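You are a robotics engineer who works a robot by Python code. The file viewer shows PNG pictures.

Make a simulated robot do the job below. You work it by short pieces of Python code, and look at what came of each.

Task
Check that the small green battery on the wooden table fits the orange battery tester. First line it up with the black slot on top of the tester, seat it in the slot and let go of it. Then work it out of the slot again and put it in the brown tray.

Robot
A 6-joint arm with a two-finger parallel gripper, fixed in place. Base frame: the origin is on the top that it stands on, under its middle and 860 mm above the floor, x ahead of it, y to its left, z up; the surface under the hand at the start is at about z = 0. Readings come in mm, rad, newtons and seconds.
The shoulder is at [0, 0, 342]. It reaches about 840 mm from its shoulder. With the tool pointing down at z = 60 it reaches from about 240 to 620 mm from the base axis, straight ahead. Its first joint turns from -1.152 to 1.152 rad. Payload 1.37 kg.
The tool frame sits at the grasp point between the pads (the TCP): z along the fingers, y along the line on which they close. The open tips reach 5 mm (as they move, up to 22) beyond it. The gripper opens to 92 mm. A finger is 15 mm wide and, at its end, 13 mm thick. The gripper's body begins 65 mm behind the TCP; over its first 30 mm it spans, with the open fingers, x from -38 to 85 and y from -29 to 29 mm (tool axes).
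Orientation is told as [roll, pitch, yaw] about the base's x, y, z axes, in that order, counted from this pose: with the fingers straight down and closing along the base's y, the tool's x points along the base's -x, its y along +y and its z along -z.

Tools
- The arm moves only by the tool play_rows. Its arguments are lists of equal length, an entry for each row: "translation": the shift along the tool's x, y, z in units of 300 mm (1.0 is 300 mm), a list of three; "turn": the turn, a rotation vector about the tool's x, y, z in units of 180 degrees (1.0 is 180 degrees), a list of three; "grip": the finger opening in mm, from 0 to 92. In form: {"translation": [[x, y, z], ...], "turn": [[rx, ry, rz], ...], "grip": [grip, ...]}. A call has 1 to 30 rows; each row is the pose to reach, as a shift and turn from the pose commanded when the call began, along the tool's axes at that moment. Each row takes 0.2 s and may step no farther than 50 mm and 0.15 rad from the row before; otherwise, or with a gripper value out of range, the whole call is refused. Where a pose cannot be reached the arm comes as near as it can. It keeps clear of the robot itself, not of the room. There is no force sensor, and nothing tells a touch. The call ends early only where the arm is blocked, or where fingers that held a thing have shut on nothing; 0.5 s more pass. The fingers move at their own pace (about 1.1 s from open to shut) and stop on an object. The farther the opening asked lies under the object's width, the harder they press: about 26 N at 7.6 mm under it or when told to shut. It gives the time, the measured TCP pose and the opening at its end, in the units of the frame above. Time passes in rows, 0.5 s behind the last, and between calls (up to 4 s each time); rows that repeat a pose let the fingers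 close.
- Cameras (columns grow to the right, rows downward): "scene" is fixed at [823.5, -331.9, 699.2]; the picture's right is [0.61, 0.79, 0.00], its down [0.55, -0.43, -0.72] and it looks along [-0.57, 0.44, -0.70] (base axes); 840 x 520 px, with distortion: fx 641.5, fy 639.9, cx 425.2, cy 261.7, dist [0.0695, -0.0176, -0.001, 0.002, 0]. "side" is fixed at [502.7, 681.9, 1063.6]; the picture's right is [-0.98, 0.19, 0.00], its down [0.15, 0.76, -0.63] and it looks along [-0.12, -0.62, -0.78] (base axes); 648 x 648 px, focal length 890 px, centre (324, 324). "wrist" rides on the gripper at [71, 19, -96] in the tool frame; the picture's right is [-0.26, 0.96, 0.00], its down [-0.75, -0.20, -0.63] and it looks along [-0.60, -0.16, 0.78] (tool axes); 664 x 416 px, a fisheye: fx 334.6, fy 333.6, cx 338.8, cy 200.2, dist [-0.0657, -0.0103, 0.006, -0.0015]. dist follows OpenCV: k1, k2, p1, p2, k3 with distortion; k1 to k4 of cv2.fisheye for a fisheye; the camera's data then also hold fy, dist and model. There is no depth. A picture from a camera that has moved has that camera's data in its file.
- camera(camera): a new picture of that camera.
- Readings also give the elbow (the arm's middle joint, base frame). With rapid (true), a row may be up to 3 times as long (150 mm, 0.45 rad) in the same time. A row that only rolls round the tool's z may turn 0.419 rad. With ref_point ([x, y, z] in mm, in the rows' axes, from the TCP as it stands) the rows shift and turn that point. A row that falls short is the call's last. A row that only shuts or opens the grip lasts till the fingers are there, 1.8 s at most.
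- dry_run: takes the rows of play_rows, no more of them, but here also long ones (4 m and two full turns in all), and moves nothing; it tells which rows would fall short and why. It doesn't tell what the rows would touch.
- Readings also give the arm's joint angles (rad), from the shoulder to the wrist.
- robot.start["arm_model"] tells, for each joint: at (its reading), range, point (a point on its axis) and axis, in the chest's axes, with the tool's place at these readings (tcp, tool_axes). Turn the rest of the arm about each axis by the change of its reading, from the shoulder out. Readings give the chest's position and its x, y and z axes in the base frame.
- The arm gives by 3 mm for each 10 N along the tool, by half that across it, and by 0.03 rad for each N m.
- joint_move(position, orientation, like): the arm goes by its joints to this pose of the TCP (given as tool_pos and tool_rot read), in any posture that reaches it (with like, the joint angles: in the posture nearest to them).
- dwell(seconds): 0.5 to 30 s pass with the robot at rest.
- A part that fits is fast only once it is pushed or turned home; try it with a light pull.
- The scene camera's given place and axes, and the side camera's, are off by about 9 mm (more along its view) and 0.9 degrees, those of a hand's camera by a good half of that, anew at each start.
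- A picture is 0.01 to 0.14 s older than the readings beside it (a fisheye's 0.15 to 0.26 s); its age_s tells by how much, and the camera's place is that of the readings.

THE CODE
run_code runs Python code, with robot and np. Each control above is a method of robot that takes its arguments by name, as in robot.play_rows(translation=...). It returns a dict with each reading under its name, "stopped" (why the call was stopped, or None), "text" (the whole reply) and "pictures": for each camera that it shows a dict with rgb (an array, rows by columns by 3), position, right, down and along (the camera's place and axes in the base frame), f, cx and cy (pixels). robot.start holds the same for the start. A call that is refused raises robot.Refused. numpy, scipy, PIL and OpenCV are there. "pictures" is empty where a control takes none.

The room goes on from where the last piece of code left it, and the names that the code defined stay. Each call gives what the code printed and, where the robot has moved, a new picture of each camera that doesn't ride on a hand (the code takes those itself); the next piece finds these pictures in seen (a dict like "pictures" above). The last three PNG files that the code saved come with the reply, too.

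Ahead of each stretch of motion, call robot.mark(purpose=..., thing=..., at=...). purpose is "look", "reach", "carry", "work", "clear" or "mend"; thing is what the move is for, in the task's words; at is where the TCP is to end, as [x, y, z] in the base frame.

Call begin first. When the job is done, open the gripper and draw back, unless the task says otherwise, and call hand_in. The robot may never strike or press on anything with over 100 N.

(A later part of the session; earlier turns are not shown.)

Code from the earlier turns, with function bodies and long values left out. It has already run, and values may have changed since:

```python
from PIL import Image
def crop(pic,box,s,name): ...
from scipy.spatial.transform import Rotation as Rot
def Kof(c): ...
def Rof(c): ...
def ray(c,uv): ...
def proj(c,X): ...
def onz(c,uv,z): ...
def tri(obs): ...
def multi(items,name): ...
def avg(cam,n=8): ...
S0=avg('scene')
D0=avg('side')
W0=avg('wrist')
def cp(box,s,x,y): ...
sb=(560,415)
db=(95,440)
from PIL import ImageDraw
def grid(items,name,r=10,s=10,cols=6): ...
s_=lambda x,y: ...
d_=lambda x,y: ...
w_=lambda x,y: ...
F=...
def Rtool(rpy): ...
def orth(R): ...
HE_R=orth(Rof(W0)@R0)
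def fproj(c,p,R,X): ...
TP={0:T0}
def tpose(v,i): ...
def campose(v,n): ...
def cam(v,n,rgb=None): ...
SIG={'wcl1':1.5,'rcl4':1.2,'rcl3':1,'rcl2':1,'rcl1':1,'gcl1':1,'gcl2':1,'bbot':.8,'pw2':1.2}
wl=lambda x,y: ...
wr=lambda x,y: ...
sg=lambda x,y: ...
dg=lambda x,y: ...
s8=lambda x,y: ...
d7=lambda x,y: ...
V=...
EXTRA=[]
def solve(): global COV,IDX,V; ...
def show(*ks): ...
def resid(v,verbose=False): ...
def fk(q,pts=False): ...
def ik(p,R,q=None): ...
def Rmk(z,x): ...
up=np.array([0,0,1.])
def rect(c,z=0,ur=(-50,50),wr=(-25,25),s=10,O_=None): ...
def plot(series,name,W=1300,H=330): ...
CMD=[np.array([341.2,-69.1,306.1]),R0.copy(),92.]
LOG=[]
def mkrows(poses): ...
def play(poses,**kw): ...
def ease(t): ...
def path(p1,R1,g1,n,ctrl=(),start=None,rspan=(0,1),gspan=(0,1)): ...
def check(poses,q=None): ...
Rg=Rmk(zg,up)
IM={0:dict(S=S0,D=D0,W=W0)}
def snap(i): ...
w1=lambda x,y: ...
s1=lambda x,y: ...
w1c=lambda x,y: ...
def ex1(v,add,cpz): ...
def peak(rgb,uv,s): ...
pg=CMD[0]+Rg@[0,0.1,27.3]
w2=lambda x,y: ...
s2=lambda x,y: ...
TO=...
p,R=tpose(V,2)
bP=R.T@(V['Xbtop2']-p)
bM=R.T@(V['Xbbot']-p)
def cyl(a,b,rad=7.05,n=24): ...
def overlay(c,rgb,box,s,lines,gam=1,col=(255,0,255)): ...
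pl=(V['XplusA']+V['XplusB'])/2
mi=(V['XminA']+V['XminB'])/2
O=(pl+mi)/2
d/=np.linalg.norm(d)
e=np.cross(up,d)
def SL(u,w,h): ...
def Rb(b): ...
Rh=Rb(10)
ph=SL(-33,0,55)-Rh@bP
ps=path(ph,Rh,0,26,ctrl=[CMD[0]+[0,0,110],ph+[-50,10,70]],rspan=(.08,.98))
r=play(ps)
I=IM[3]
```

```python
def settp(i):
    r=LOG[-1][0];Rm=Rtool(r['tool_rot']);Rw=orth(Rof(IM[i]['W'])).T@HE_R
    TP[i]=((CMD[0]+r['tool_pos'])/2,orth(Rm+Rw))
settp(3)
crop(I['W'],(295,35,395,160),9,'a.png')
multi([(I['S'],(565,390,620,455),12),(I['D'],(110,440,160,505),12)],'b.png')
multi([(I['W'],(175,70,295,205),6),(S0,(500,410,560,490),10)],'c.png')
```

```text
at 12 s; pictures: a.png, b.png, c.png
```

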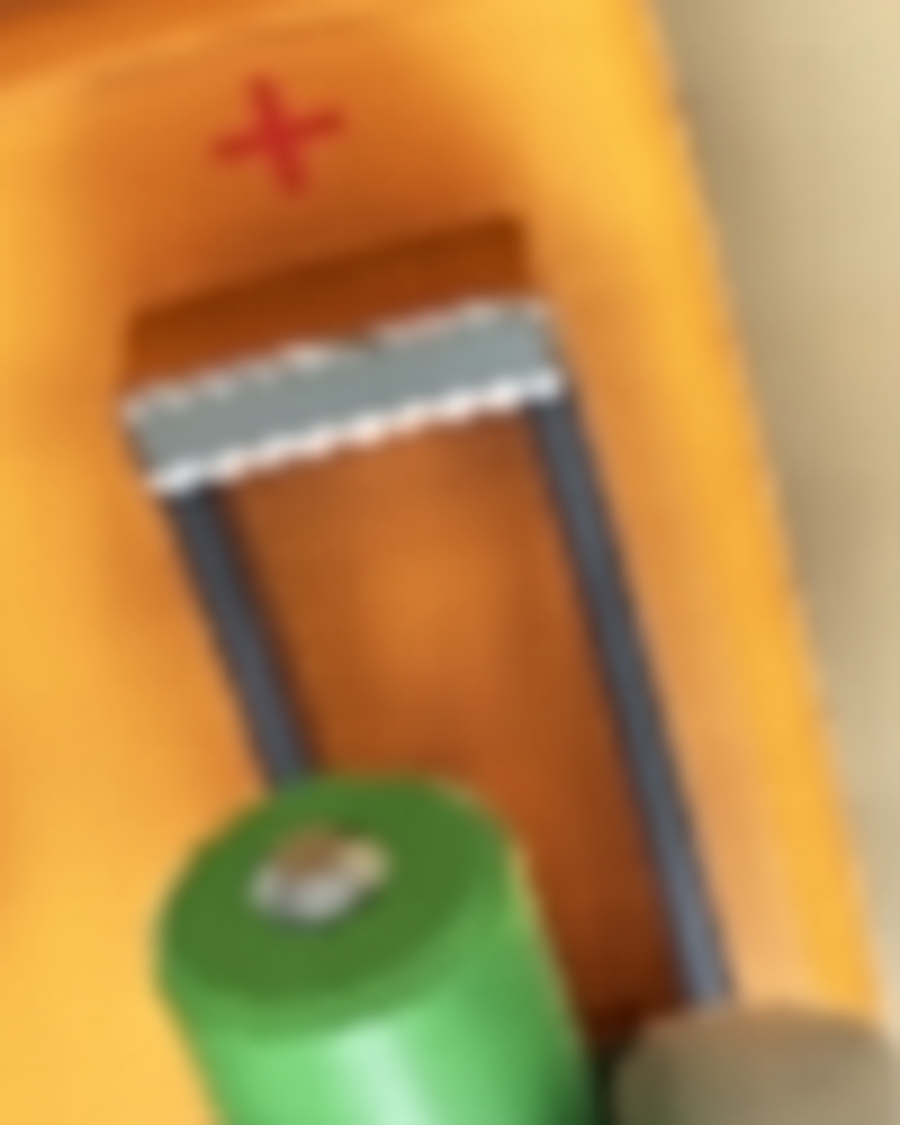

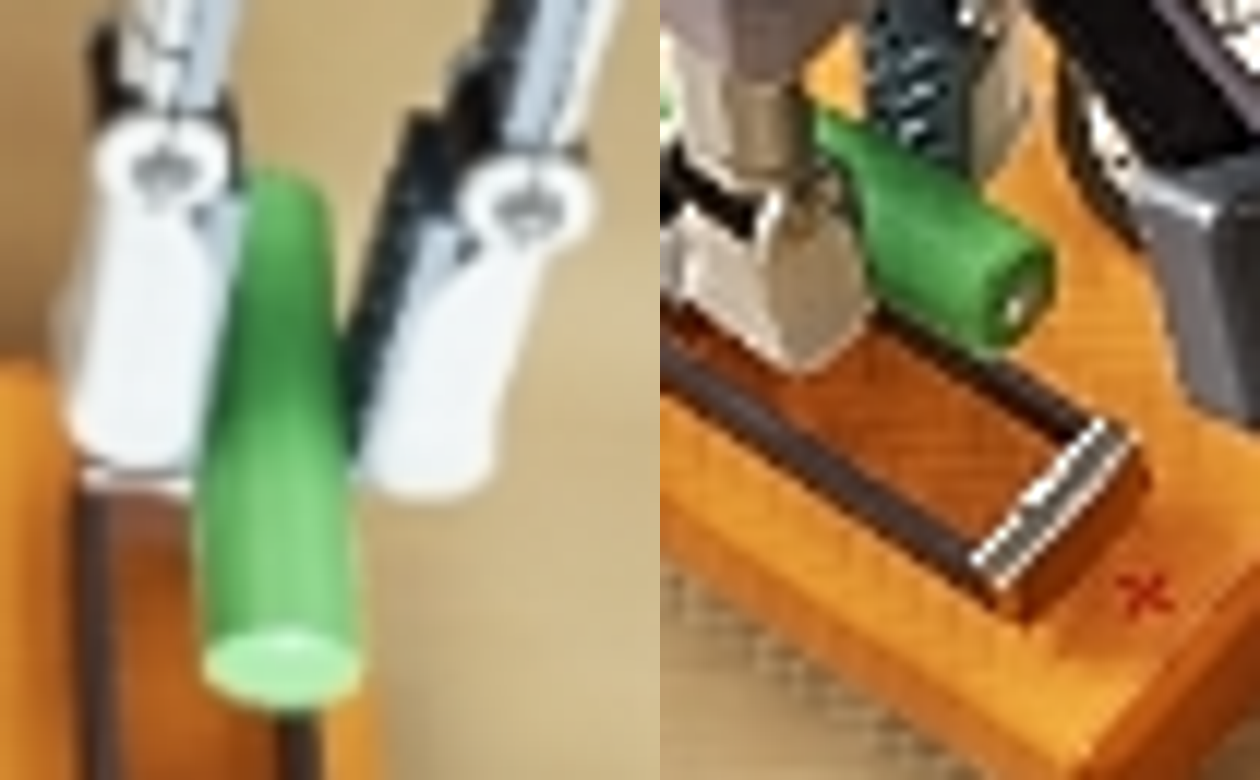

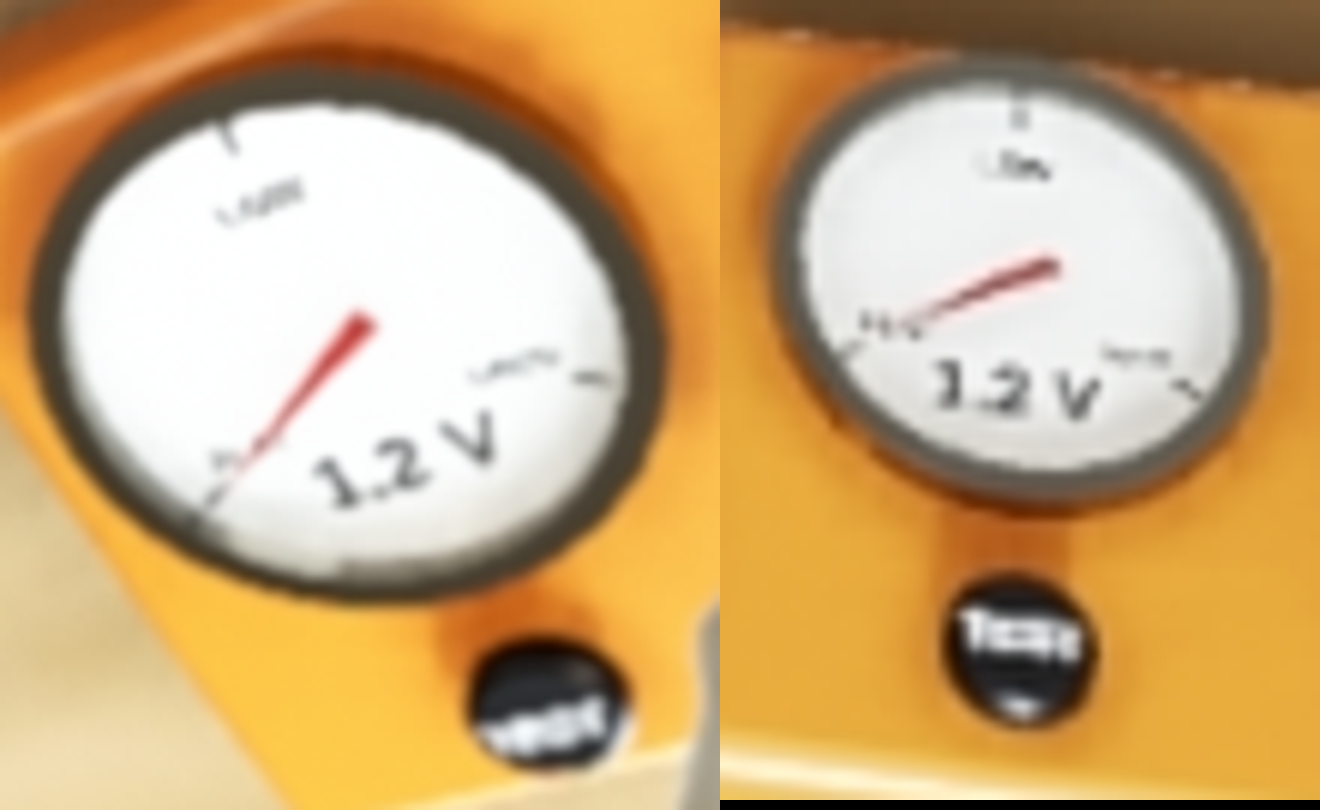

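```python
w3=lambda x,y:cp((295,35),9,x,y);s3=lambda x,y:cp((565,390),12,x,y);d3=lambda x,y:cp((110,440),12,x-660,y);w3c=lambda x,y:cp((175,70),6,x,y);s0c=lambda x,y:cp((500,410),10,x-720,y)
S_=lambda x,y:cp(sb,12,x,y);D_=lambda x,y:cp(db,14,x,y);D7=lambda x,y:cp((80,395),7,x,y)
for k in('plusA','plusB','minA','minB','cross'):F.pop(k,None);V.pop('X'+k,None)
F['button']['W3']=w3c(548,727);SIG['buttonW3']=1
for k,o in {'needle':dict(W3=w3c(367,317),S=s0c(1058,262),D=D7(590,377)),'tickG':dict(W3=w3c(592,378),S=s0c(1187,388),D=D_(752,186)),'tickL':dict(W3=w3c(230,137),S=s0c(1020,112),D=D7(686,417))}.items():
    F[k]=o;V['X'+k]=tri([(cam(V,n),u) for n,u in o.items()])[0]
V['slot']=np.array([*SL(-29,0,0),np.arctan2(d[1],d[0])*1000])  # origin: inner face of plus plate
V['dim']=np.array([-6,10,10.9,8.2,6.5,59.5,63,11,-13.5]) # plate outer u,plate h,outer hw,inner hw,wall h,minus u0,u1,h,cross u
def sframe(v):
    a=v['slot'][3]/1000;return v['slot'][:3],np.array([[np.cos(a),-np.sin(a),0],[np.sin(a),np.cos(a),0],[0,0,1]])
def spt(v,s):
    pu,phh,ow,iw,wh,m0,m1,mh,cu=v['dim'];o,R=sframe(v);return o+R@np.array(eval(s),float)
SO=[('W3','cu,0,0',w3(277,137),.5),('W3','pu,-ow,0',w3(135,320),1),('W3','pu,ow,0',w3(520,212),1),('W3','pu,-ow,phh',w3(118,405),.8),('W3','pu,ow,phh',w3(545,293),.8),('W3','0,-ow,phh',w3(152,498),.8),('W3','0,ow,phh',w3(570,388),.8),
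('D','cu,0,0',D_(775,692),.4),('S','cu,0,0',S_(222,135),.8),('S','pu,-ow,phh',S_(143,135),.7),('S','pu,ow,phh',S_(358,158),.7),('S','0,-ow,phh',S_(143,188),.6),('S','0,ow,phh',S_(362,210),.6),
('D','pu,-ow,phh',D_(770,512),.6),('D','pu,ow,phh',D_(606,690),.6),('D','0,-ow,phh',D_(724,484),.6),('D','0,ow,phh',D_(568,660),.6),('D','pu,ow,0',D_(628,730),.8),('D','pu,-ow,0',D_(788,560),1),
('S','m1,-ow,0',S_(160,825),.6),('S','m1,ow,0',S_(392,852),.6),('S','m1,ow,mh',S_(412,798),.7),('S','m1,-ow,mh',S_(180,778),.8),('D','m1,-ow,mh',D_(230,155),.6),('D','m1,ow,mh',D_(72,322),.6)]
SLn=[('W3','0,ow,wh','50,ow,wh',[w3(585,430),w3(655,690),w3(733,980)],.5),('W3','0,iw,wh','50,iw,wh',[w3(535,450),w3(603,700),w3(680,980)],.5),
('W3','0,-ow,wh','50,-ow,wh',[w3(172,530),w3(262,770)],.5),('W3','0,-iw,0','50,-iw,0',[w3(235,520),w3(318,750)],.7)]
def ex2(v,add,cpz):
    for n,s,uv,sg_ in SO:add(n+s,(fproj(*cpz(n),spt(v,s))[0]-uv)/sg_)
    for n,a,b,uvs,sg_ in SLn:
        A,B_=spt(v,a),spt(v,b);L=fproj(*cpz(n),A+np.linspace(0,1,6)[:,None]*(B_-A))
        for uv in uvs:
            j=np.argmin(np.linalg.norm((L[1:]+L[:-1])/2-uv,axis=1));t=L[j+1]-L[j];t/=np.linalg.norm(t);q=uv-L[j];add(n+a,(t[0]*q[1]-t[1]*q[0])/sg_)
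    p,R=tpose(v,2);add('bP',(p+R@v['bP']-v['Xbtop2'])/.2);add('bM',(p+R@v['bM']-v['Xbbot'])/.4)
    add('wh',(v['dim'][4]-6.5)/1.5)
EXTRA.append(ex2)
V['bP']=bP.copy();V['bM']=bM.copy()
TO+=[('W3',3,'bP',(1,1),w3(333,902),.6),('D',3,'bP',(1,1),d3(1015,300),.5),('S',3,'bM',(1,1),s3(282,668),.4),('S',3,'hin2',(-1,-1),s3(161,168),.4),('S',3,'hin2',(-1,1),s3(529,208),.4)]
solve();show('S','D','W','T3','slot','dim','bP','bM','hin2','tip','hin')
def inS(X):
    o,R=sframe(V);return R.T@(X-o)
p,R=tpose(V,3);print(inS(p+R@V['bP']),inS(p+R@V['bM']),np.linalg.norm(V['bP']-V['bM']),p-CMD[0])
```

```text
cost 62.95953754022926 415 172
py2W [-2.1  2.2]
Wtip(1, -1) [ 1.8 -0.3]
S [  7.75  -8.12 -17.65  -7.42 -15.14   3.03] +- [1.2 1.5 1.  1.7 1.3 1.2]
D [ 1.45 -6.22  0.05  9.21 -0.65  3.75] +- [3.  2.7 1.4 2.2 2.4 1.1]
W [-1.87 -4.39 10.24 -2.73  0.08 -2.93] +- [0.3 0.4 0.5 2.3 2.  1.5]
T3 [-0.2  -0.06 -0.13  0.04 -0.19 -0.2 ] +- [0.4 0.4 0.4 1.5 1.4 1.5]
slot [ 624.09   82.6    23.84 -783.63] +- [0.4 0.5 0.8 3.9]
code6:82: RuntimeWarning: invalid value encountered in sqrt
  for k in ks or V:print(k,V[k].round(2),'+-',np.sqrt(np.diag(COV)[IDX[k]]).round(1))
dim [ -5.68   9.86  10.94   8.34   6.84  86.31  62.61   9.54 -13.77] +- [0.3 0.6 0.1 0.2 1.  nan 0.5 1.  0.4]
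bP [20.44  0.13 14.15] +- [0.5 0.2 0.9]
bM [-25.76  -0.04  26.93] +- [0.5 0.4 0.6]
hin2 [  8.83  16.62 -17.88] +- [0.4 0.1 0.5]
tip [ 7.59 46.47  3.73] +- [0.2 0.2 0.5]
hin [  8.83  56.   -35.21] +- [0.4 0.2 0.5]
[-5.026 -1.377 54.987] [42.695 -1.363 50.412] 47.94034437447294 [-0.329  0.331 -0.166]
at 12 s; pictures: none, as the robot has not moved
```

```python
O,Rs=sframe(V);O=O.copy();d=Rs[:,0].copy();e=Rs[:,1].copy()
cS,cD,cW=cam(V,'S'),cam(V,'D'),cam(V,'W')
for nm,c,a,b in[('Dfront',cD,D_(232,357),D_(300,278)),('Dback',cD,D_(182,298),D_(258,220)),('Dbot',cD,D_(250,405),D_(335,318)),('Stop',cS,S_(235,645),S_(345,655)),('Sbot',cS,S_(212,725),S_(325,735))]:
    for h in(0,5,10,15):print(nm,h,inS(onz(c,a,O[2]+h)).round(1),inS(onz(c,b,O[2]+h)).round(1))
def box(u0,u1,w0,w1,h0,h1):
    L=[[SL(u,w,h) for u,w in[(u0,w0),(u1,w0),(u1,w1),(u0,w1),(u0,w0)]] for h in(h0,h1)]
    return L+[[SL(u,w,h0),SL(u,w,h1)] for u in(u0,u1) for w in(w0,w1)]
leaf=[[SL(47,w,1),SL(47,w,10),SL(52.5,w,15)] for w in(-5,5)]+[[SL(u,-5,h),SL(u,5,h)] for u,h in[(47,1),(47,10),(52.5,15)]]
def hs(ims,name):
    o=Image.new('RGB',(sum(i.width for i in ims),max(i.height for i in ims)));x=0
    for i in ims:o.paste(i,(x,0));x+=i.width
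    o.save(name)
hs([overlay(cS,S0['rgb'],(570,460,598,490),16,leaf,.7),overlay(cD,D0['rgb'],(98,448,126,478),16,leaf,.7),overlay(cW,W0['rgb'],(452,212,480,242),16,leaf,.7)],'a.png')
ax=(V['bP']-V['bM'])/np.linalg.norm(V['bP']-V['bM'])
nub=lambda p,R:cyl(p+R@V['bP'],p+R@(V['bP']+ax*1.3),2.3)[:2]+cyl(p+R@V['bP'],p+R@V['bM'],7.15)[:2]
p2,R2=tpose(V,2)
hs([overlay(cam(V,'W3'),IM[3]['W']['rgb'],(305,112,365,162),11,nub(p,R)),overlay(cam(V,'W2'),IM[2]['W']['rgb'],(305,112,365,162),11,nub(p2,R2))],'b.png')
```

```text
Dfront 0 [52.4  1.7 -0. ] [52.8 -8.3 -0. ]
Dfront 5 [49.7  3.3  5. ] [50.1 -6.6  5. ]
Dfront 10 [47.   4.9 10. ] [47.4 -5.  10. ]
Dfront 15 [44.3  6.5 15. ] [44.7 -3.3 15. ]
Dback 0 [60.6 -0.4 -0. ] [ 60.4 -10.8  -0. ]
Dback 5 [57.9  1.2  5. ] [57.7 -9.1  5. ]
Dback 10 [55.2  2.8 10. ] [55.  -7.5 10. ]
Dback 15 [52.5  4.4 15. ] [52.2 -5.8 15. ]
Dbot 0 [47.5  4.6 -0. ] [47.1 -6.9 -0. ]
Dbot 5 [44.8  6.2  5. ] [44.5 -5.2  5. ]
Dbot 10 [42.1  7.8 10. ] [41.8 -3.6 10. ]
Dbot 15 [39.5  9.4 15. ] [39.1 -2.  15. ]
Stop 0 [43.3 -2.6  0. ] [43.   7.9  0. ]
Stop 5 [46.2 -3.6  5. ] [45.8  6.8  5. ]
Stop 10 [49.1 -4.6 10. ] [48.7  5.7 10. ]
Stop 15 [51.9 -5.6 15. ] [51.5  4.6 15. ]
Sbot 0 [52.  -5.3  0. ] [51.6  5.4  0. ]
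Sbot 5 [54.8 -6.3  5. ] [54.4  4.3  5. ]
Sbot 10 [57.6 -7.3 10. ] [57.2  3.2 10. ]
Sbot 15 [60.4 -8.3 15. ] [60.   2.2 15. ]
at 12 s; pictures: a.png, b.png
```

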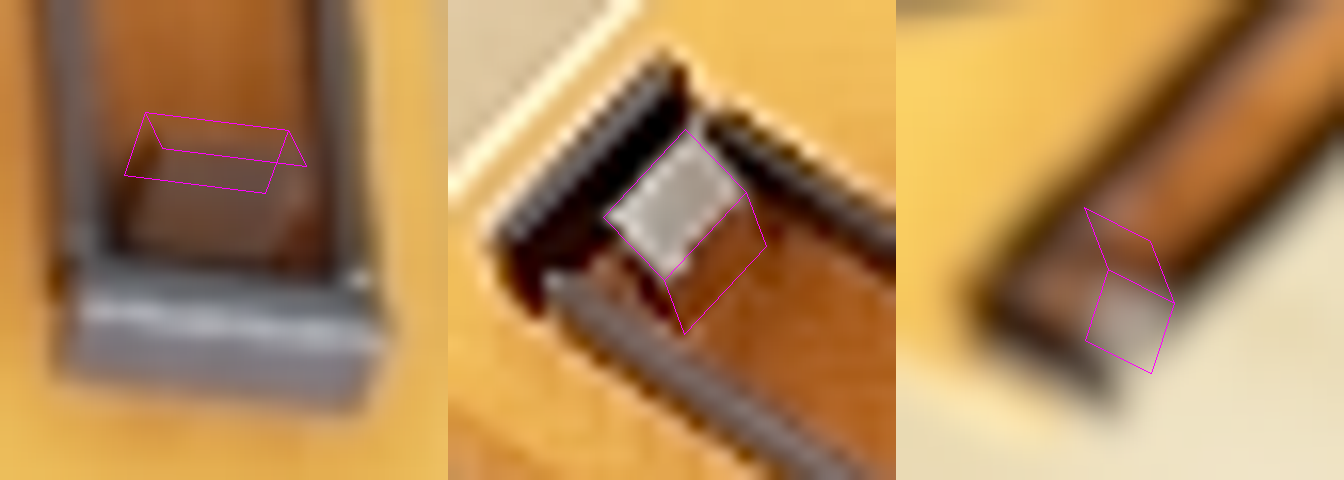

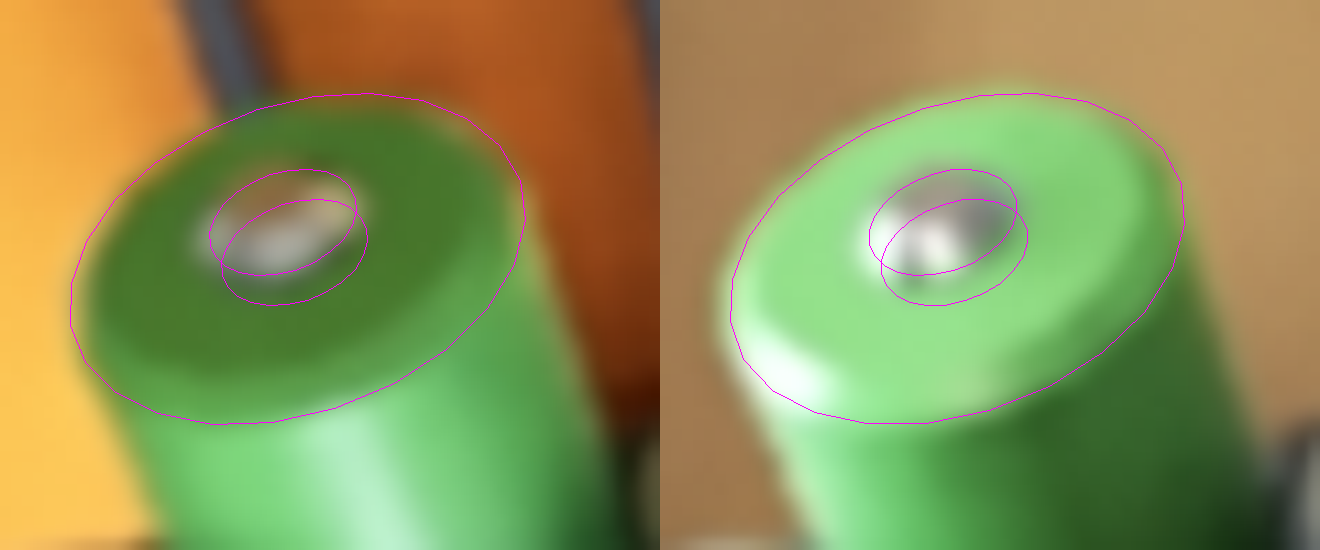

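```python
bP=V['bP'].copy();bM=V['bM'].copy();bP[1]=bM[1]=0;ax=(bP-bM)/np.linalg.norm(bP-bM);bN=bP+2*ax
b0=np.degrees(np.arctan2(-ax[2],ax[0]));print(b0)
OFF=np.array([-.3,.3,-.15])
def bpose(u,w,h,t):
    R=Rb(b0+t);return SL(u,w,h)-R@bN-OFF,R
p1,R1=bpose(1.2,0,13,14)
ps=path(p1,R1,0,11,ctrl=[p1+[0,0,14]],rspan=(0,.75))
check(ps)
robot.mark(purpose='carry',thing='small green battery into the black slot',at=p1.round(1).tolist())
r=play(ps)
snap(4);settp(4);I=IM[4]
def views(i,extra=(),bat=True):
    p,R=tpose(V,i);L=list(extra)+box(-5.7,0,-10.9,10.9,0,9.9)
    if bat:L+=cyl(p+R@V['bP'],p+R@V['bM'],7.15)[:2]
    I=IM[i]
    crop(I['W'],(270,85,430,255),6,'a.png')
    multi([(I['S'],(555,405,620,495),10),(I['D'],(90,430,170,515),10)],'b.png')
    hs([overlay(cam(V,'W%d'%i),I['W']['rgb'],(290,85,400,245),4.5,L),overlay(cam(V,'S'),I['S']['rgb'],(560,405,610,495),8,L),overlay(cam(V,'D'),I['D']['rgb'],(95,430,165,515),8,L)],'c.png')
views(4)
```

```text
15.46379496131085
[632.5  72.3  95.4] 0.0 step 1.1 0.014 [-0.16  1.33  0.77 -0.19  0.95  1.05] er 0.0 low 72.4
[632.7  72.3  92.6] 0.0 step 2.8 0.036 [-0.17  1.32  0.8  -0.23  0.9   1.09] er 0.0 low 69.5
[633.   72.4  88.5] 0.0 step 4.1 0.052 [-0.18  1.31  0.85 -0.3   0.85  1.16] er 0.0 low 65.3
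[633.3  72.4  83.7] 0.0 step 4.9 0.060 [-0.2   1.3   0.89 -0.4   0.79  1.24] er 0.0 low 60.4
[633.7  72.4  78.5] 0.0 step 5.1 0.061 [-0.21  1.3   0.93 -0.5   0.74  1.34] er 0.0 low 55.3
[633.9  72.4  73.6] 0.0 step 5.0 0.055 [-0.23  1.31  0.96 -0.6   0.71  1.44] er 0.0 low 50.5
[634.1  72.4  69. ] 0.0 step 4.5 0.041 [-0.24  1.31  0.98 -0.68  0.69  1.52] er 0.0 low 46.1
[634.2  72.4  65.2] 0.0 step 3.8 0.020 [-0.24  1.32  0.99 -0.73  0.68  1.56] er 0.0 low 42.4
[634.3  72.4  62.4] 0.0 step 2.9 0.001 [-0.24  1.33  0.98 -0.73  0.68  1.57] er 0.0 low 39.5
[634.3  72.4  60.5] 0.0 step 1.8 0.000 [-0.24  1.33  0.98 -0.73  0.68  1.57] er 0.0 low 37.7
[634.3  72.4  59.8] 0.0 step 0.7 0.000 [-0.24  1.33  0.98 -0.73  0.68  1.57] er 0.0 low 37.0
time_s: 14.4
tool_pos: [634.9, 72.6, 61.3]
tool_rot: [0.002, -0.512, -0.787]
gripper_width: 13.4
joint angles: [-0.241, 1.333, 0.0, 0.979, -0.73, 0.682, 1.571]
elbow: [344.8, 83.7, 394.6]
joints allow a turn about the tool's z of: [1.396, -4.538]
chest position: [0.1, -0.2, 342.6]
chest axes: [[1.0, 0.0, 0.0], [0.0, 1.0, 0.0], [0.0, 0.0, 1.0]]
cmd [634.291  72.439  59.848] err [0.609 0.161 1.452] [ 2.816  0.352 -2.387]
wrist in cmd tool [ 70.033  19.402 -94.984] [-1.29   1.946 -0.339]
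at 14 s; pictures: scene, side, a.png, b.png, c.png
```

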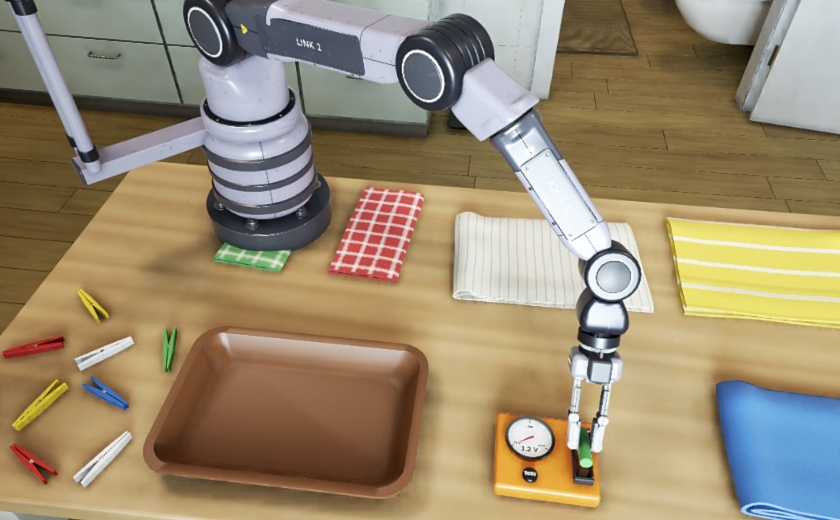

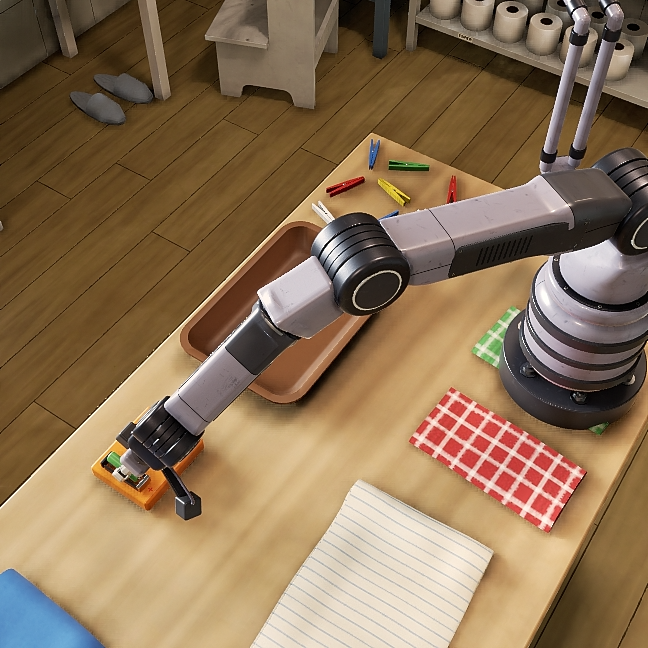

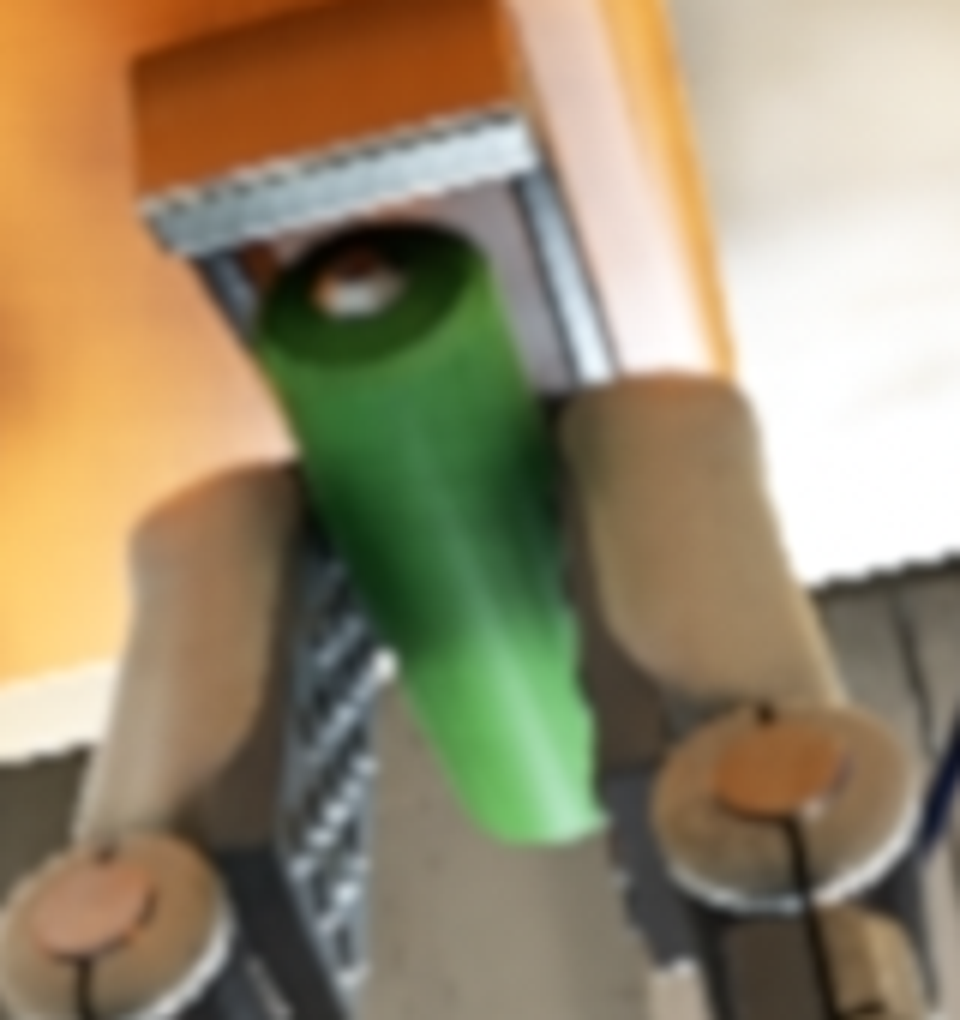

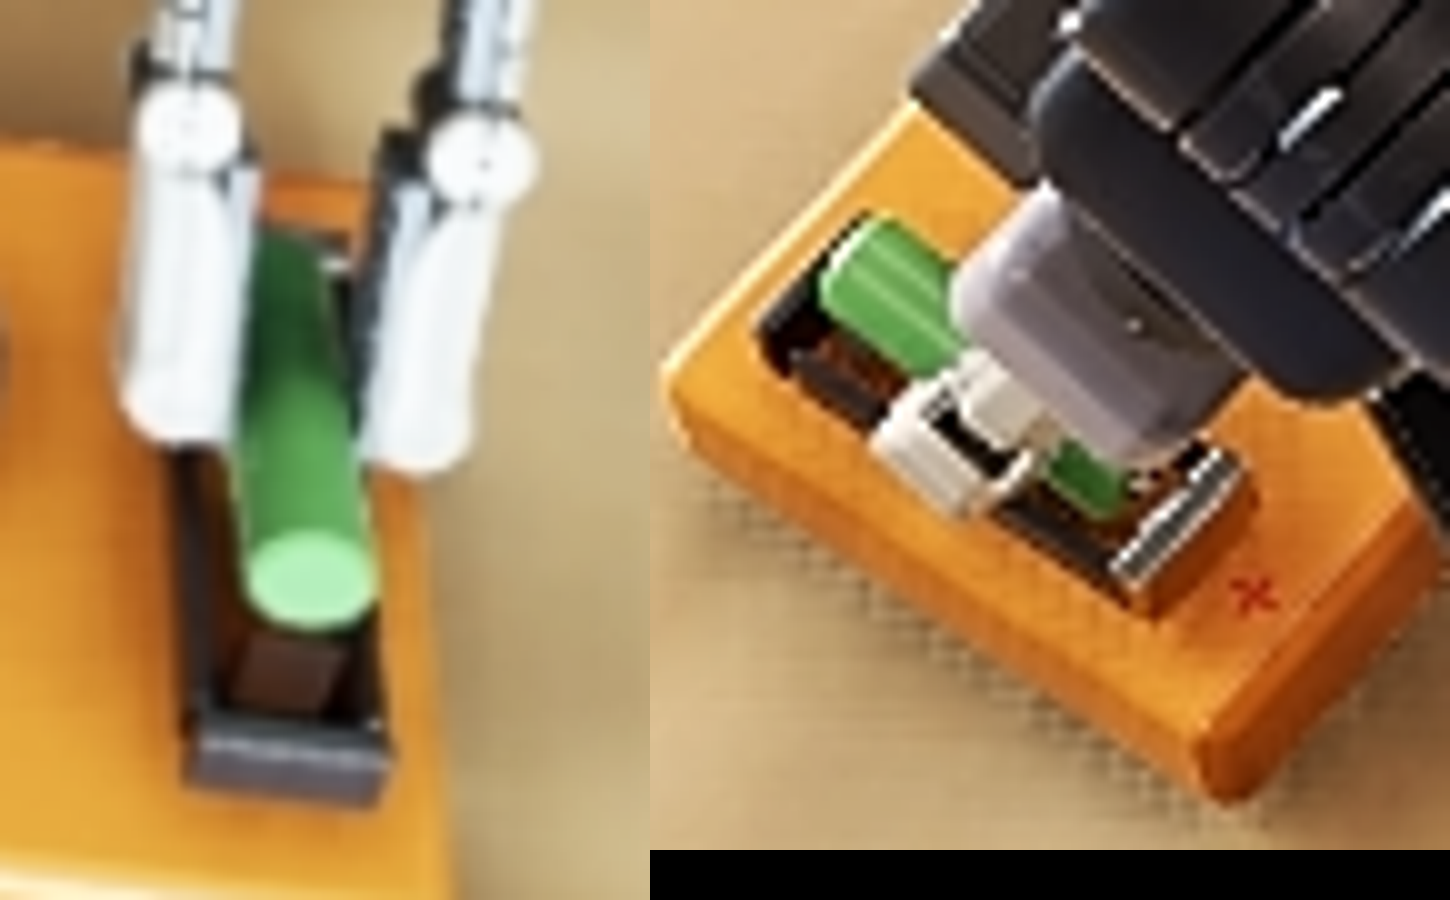

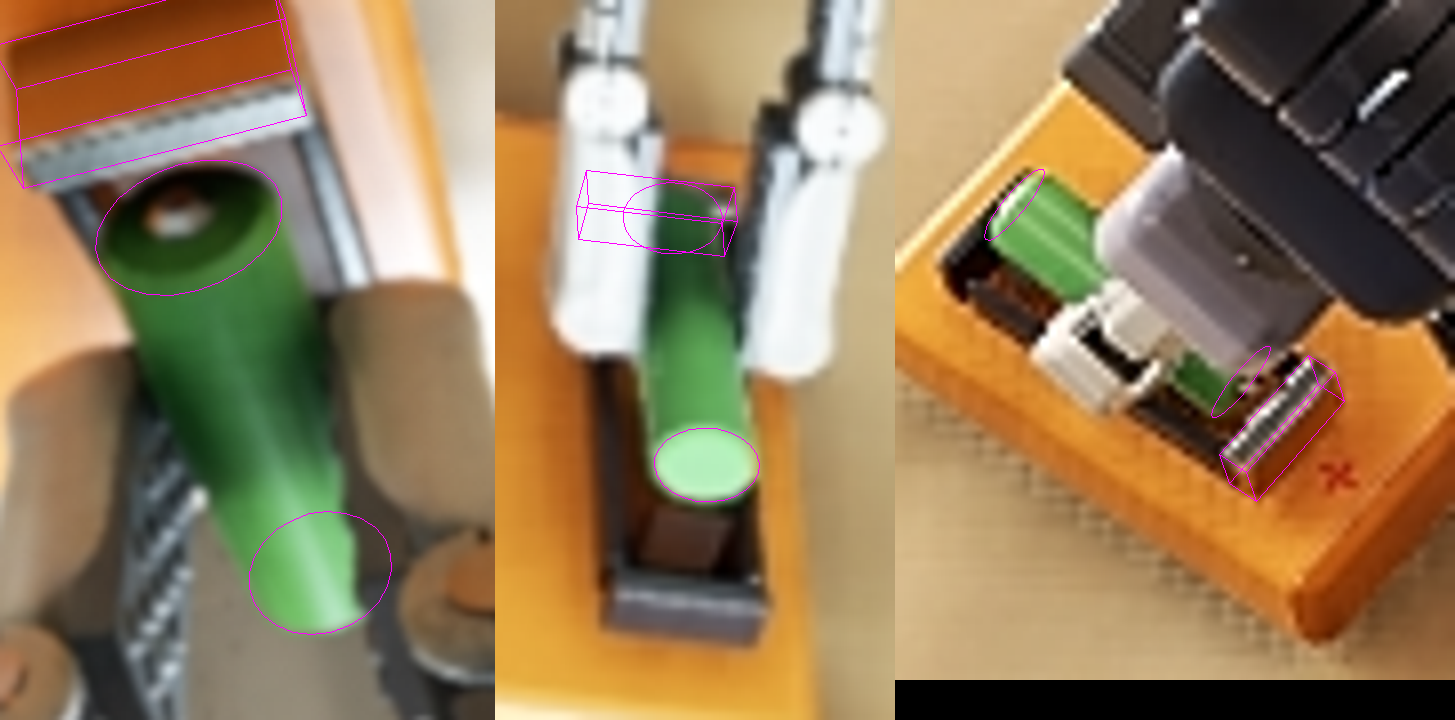

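```python
w4=lambda x,y:cp((270,85),6,x,y);s4=lambda x,y:cp((555,405),10,x,y);d4=lambda x,y:cp((90,430),10,x-650,y)
def crossuv(rgb,u0,rad=16):
    x,y=int(u0[0]),int(u0[1]);a=rgb[y-rad:y+rad+1,x-rad:x+rad+1].astype(float);q=a[...,1]/(a[...,0]+1)
    from scipy.ndimage import median_filter
    m=np.clip(median_filter(q,15)-q-.03,0,None);Y,X=np.mgrid[-rad:rad+1,-rad:rad+1];return np.array([x+(X*m).sum()/m.sum(),y+(Y*m).sum()/m.sum()])
u0=proj(cam(V,'W4'),spt(V,'cu,0,0'))[0];uc=crossuv(I['W']['rgb'],u0+[2,2]);print(u0,uc)
SO+=[('W4','cu,0,0',uc,.7),('W4','pu,-ow,0',w4(130,62),1),('W4','pu,-ow,phh',w4(135,203),.8),('W4','pu,ow,phh',w4(522,105),.8),('W4','0,-ow,phh',w4(172,260),.8),('W4','0,ow,phh',w4(543,163),.8)]
SLn+=[('W4','0,ow,wh','50,ow,wh',[w4(552,190),w4(617,360)],.6),('W4','0,iw,wh','50,iw,wh',[w4(514,200),w4(574,370)],.6),('W4','0,-ow,wh','50,-ow,wh',[w4(200,280),w4(240,335)],.6)]
TO+=[('S',4,'bM',(1,1),s4(311,579),.4),('S',4,'hin2',(-1,-1),s4(189,128),.4),('S',4,'hin2',(-1,1),s4(483,163),.4),('D',4,'bM',(1,1),d4(852,256),.7)]
solve();show('W','T3','T4','slot','dim','bP','bM','hin2','tip','hin')
p,R=tpose(V,4);print(inS(p+R@V['bP']),inS(p+R@V['bM']),np.linalg.norm(V['bP']-V['bM']),p-CMD[0])
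O,Rs=sframe(V);O=O.copy();d=Rs[:,0].copy();e=Rs[:,1].copy()
tz=V['hin2'][2]+V['tip'][2]-V['hin'][2];print(tz,inS(p+R@[7.5,0,tz]))
overlay(cam(V,'W4'),I['W']['rgb'],(280,45,390,175),8,box(V['dim'][0],0,-10.9,10.9,0,V['dim'][1])+box(0,40,8.3,10.9,0,V['dim'][4])+box(0,40,-8.3,-10.9,0,V['dim'][4])+[[spt(V,'cu-3,0,0'),spt(V,'cu+3,0,0')],[spt(V,'cu,-3,0'),spt(V,'cu,3,0')]]).save('a.png')
```

```text
[310.835  70.853] [313.389  71.123]
cost 70.17791161389053 447 178
S [ 1.3 -1.4 -1.8 -0.7 -1.5  0.4]
py2W [-2.2  2.2]
Wtip(1, -1) [ 1.9 -0.3]
W40,ow,wh [-1.9]
W [-1.95 -4.36  9.97 -2.   -0.41 -3.  ] +- [0.2 0.4 0.5 2.2 1.9 1.5]
T3 [ 0.14  0.07 -0.03  0.22 -0.65 -0.17] +- [0.3 0.3 0.3 1.4 1.5 1.4]
T4 [-0.41 -0.08 -0.11 -0.2   0.28 -0.1 ] +- [0.3 0.3 0.3 1.5 1.5 1.5]
slot [ 624.43   82.79   23.88 -781.22] +- [0.4 0.4 0.6 3.7]
dim [ -5.66  10.36  10.85   8.32   7.51  81.78  62.52   9.87 -13.75] +- [0.3 0.4 0.1 0.1 0.6 nan 0.5 0.9 0.3]
bP [20.51  0.12 13.89] +- [0.5 0.2 0.9]
bM [-25.82   0.17  26.72] +- [0.4 0.3 0.6]
hin2 [  8.95  16.58 -18.18] +- [0.3 0.1 0.5]
tip [ 7.6  46.5   3.56] +- [0.2 0.2 0.5]
hin [  8.95  56.   -35.48] +- [0.3 0.2 0.5]
[ 3.163 -0.336 14.413] [49.828 -0.463 25.968] 48.075013804674704 [-0.11  -0.001  0.618]
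20.85940009944472 [17.914 -0.515 14.726]
at 14 s; pictures: a.png
```

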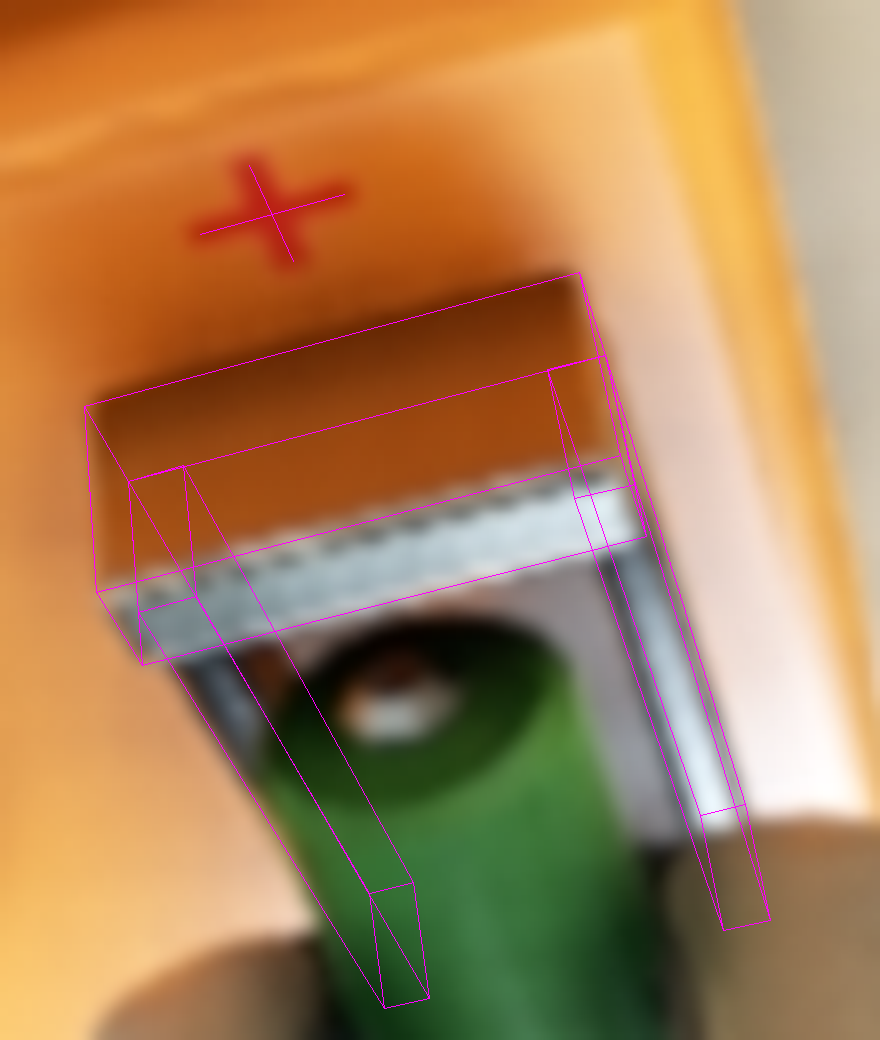

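```python
bP=V['bP'].copy();bM=V['bM'].copy();bP[1]=bM[1]=.12;ax=(bP-bM)/np.linalg.norm(bP-bM);bN=bP+2*ax
b0=np.degrees(np.arctan2(-ax[2],ax[0]));OFF=p-CMD[0]
pa,Ra=bpose(.4,0,8.5,14);pb,Rb_=bpose(0,0,8.0,6)
ps=path(pa,Ra,0,4)
for i in range(1,7):
    s=ease(i/6);pp,RR=bpose(.4*(1-s),0,8.5-.5*s,14-8*s);ps.append((pp,RR,0))
robot.mark(purpose='work',thing='seat the small green battery in the black slot',at=pb.round(1).tolist())
r=play(ps)
snap(5);settp(5);I=IM[5];views(5)
p,R=tpose(V,5);print(inS(p+R@V['bP']),inS(p+R@V['bM']),inS(p+R@[7.5,0,tz]))
```

```text
time_s: 16.7
tool_pos: [636.4, 71.1, 56.1]
tool_rot: [0.004, -0.382, -0.777]
gripper_width: 13.4
joint angles: [-0.206, 1.363, 0.0, 0.874, -0.473, 0.742, 1.309]
elbow: [348.5, 72.4, 387.8]
joints allow a turn about the tool's z of: [1.571, -4.189]
chest position: [0.1, -0.2, 342.6]
chest axes: [[1.0, 0.0, 0.0001], [0.0, 1.0, 0.0], [-0.0001, 0.0, 1.0]]
cmd [635.808  71.452  51.913] err [ 0.592 -0.352  4.187] [-2.411 -7.732  5.699]
wrist in cmd tool [ 72.128  18.563 -99.715] [-1.242 -4.642 10.182]
[2.516 0.116 9.606] [50.297  0.527 14.903] [17.181  0.115  7.97 ]
at 17 s; pictures: scene, side, a.png, b.png, c.png
```

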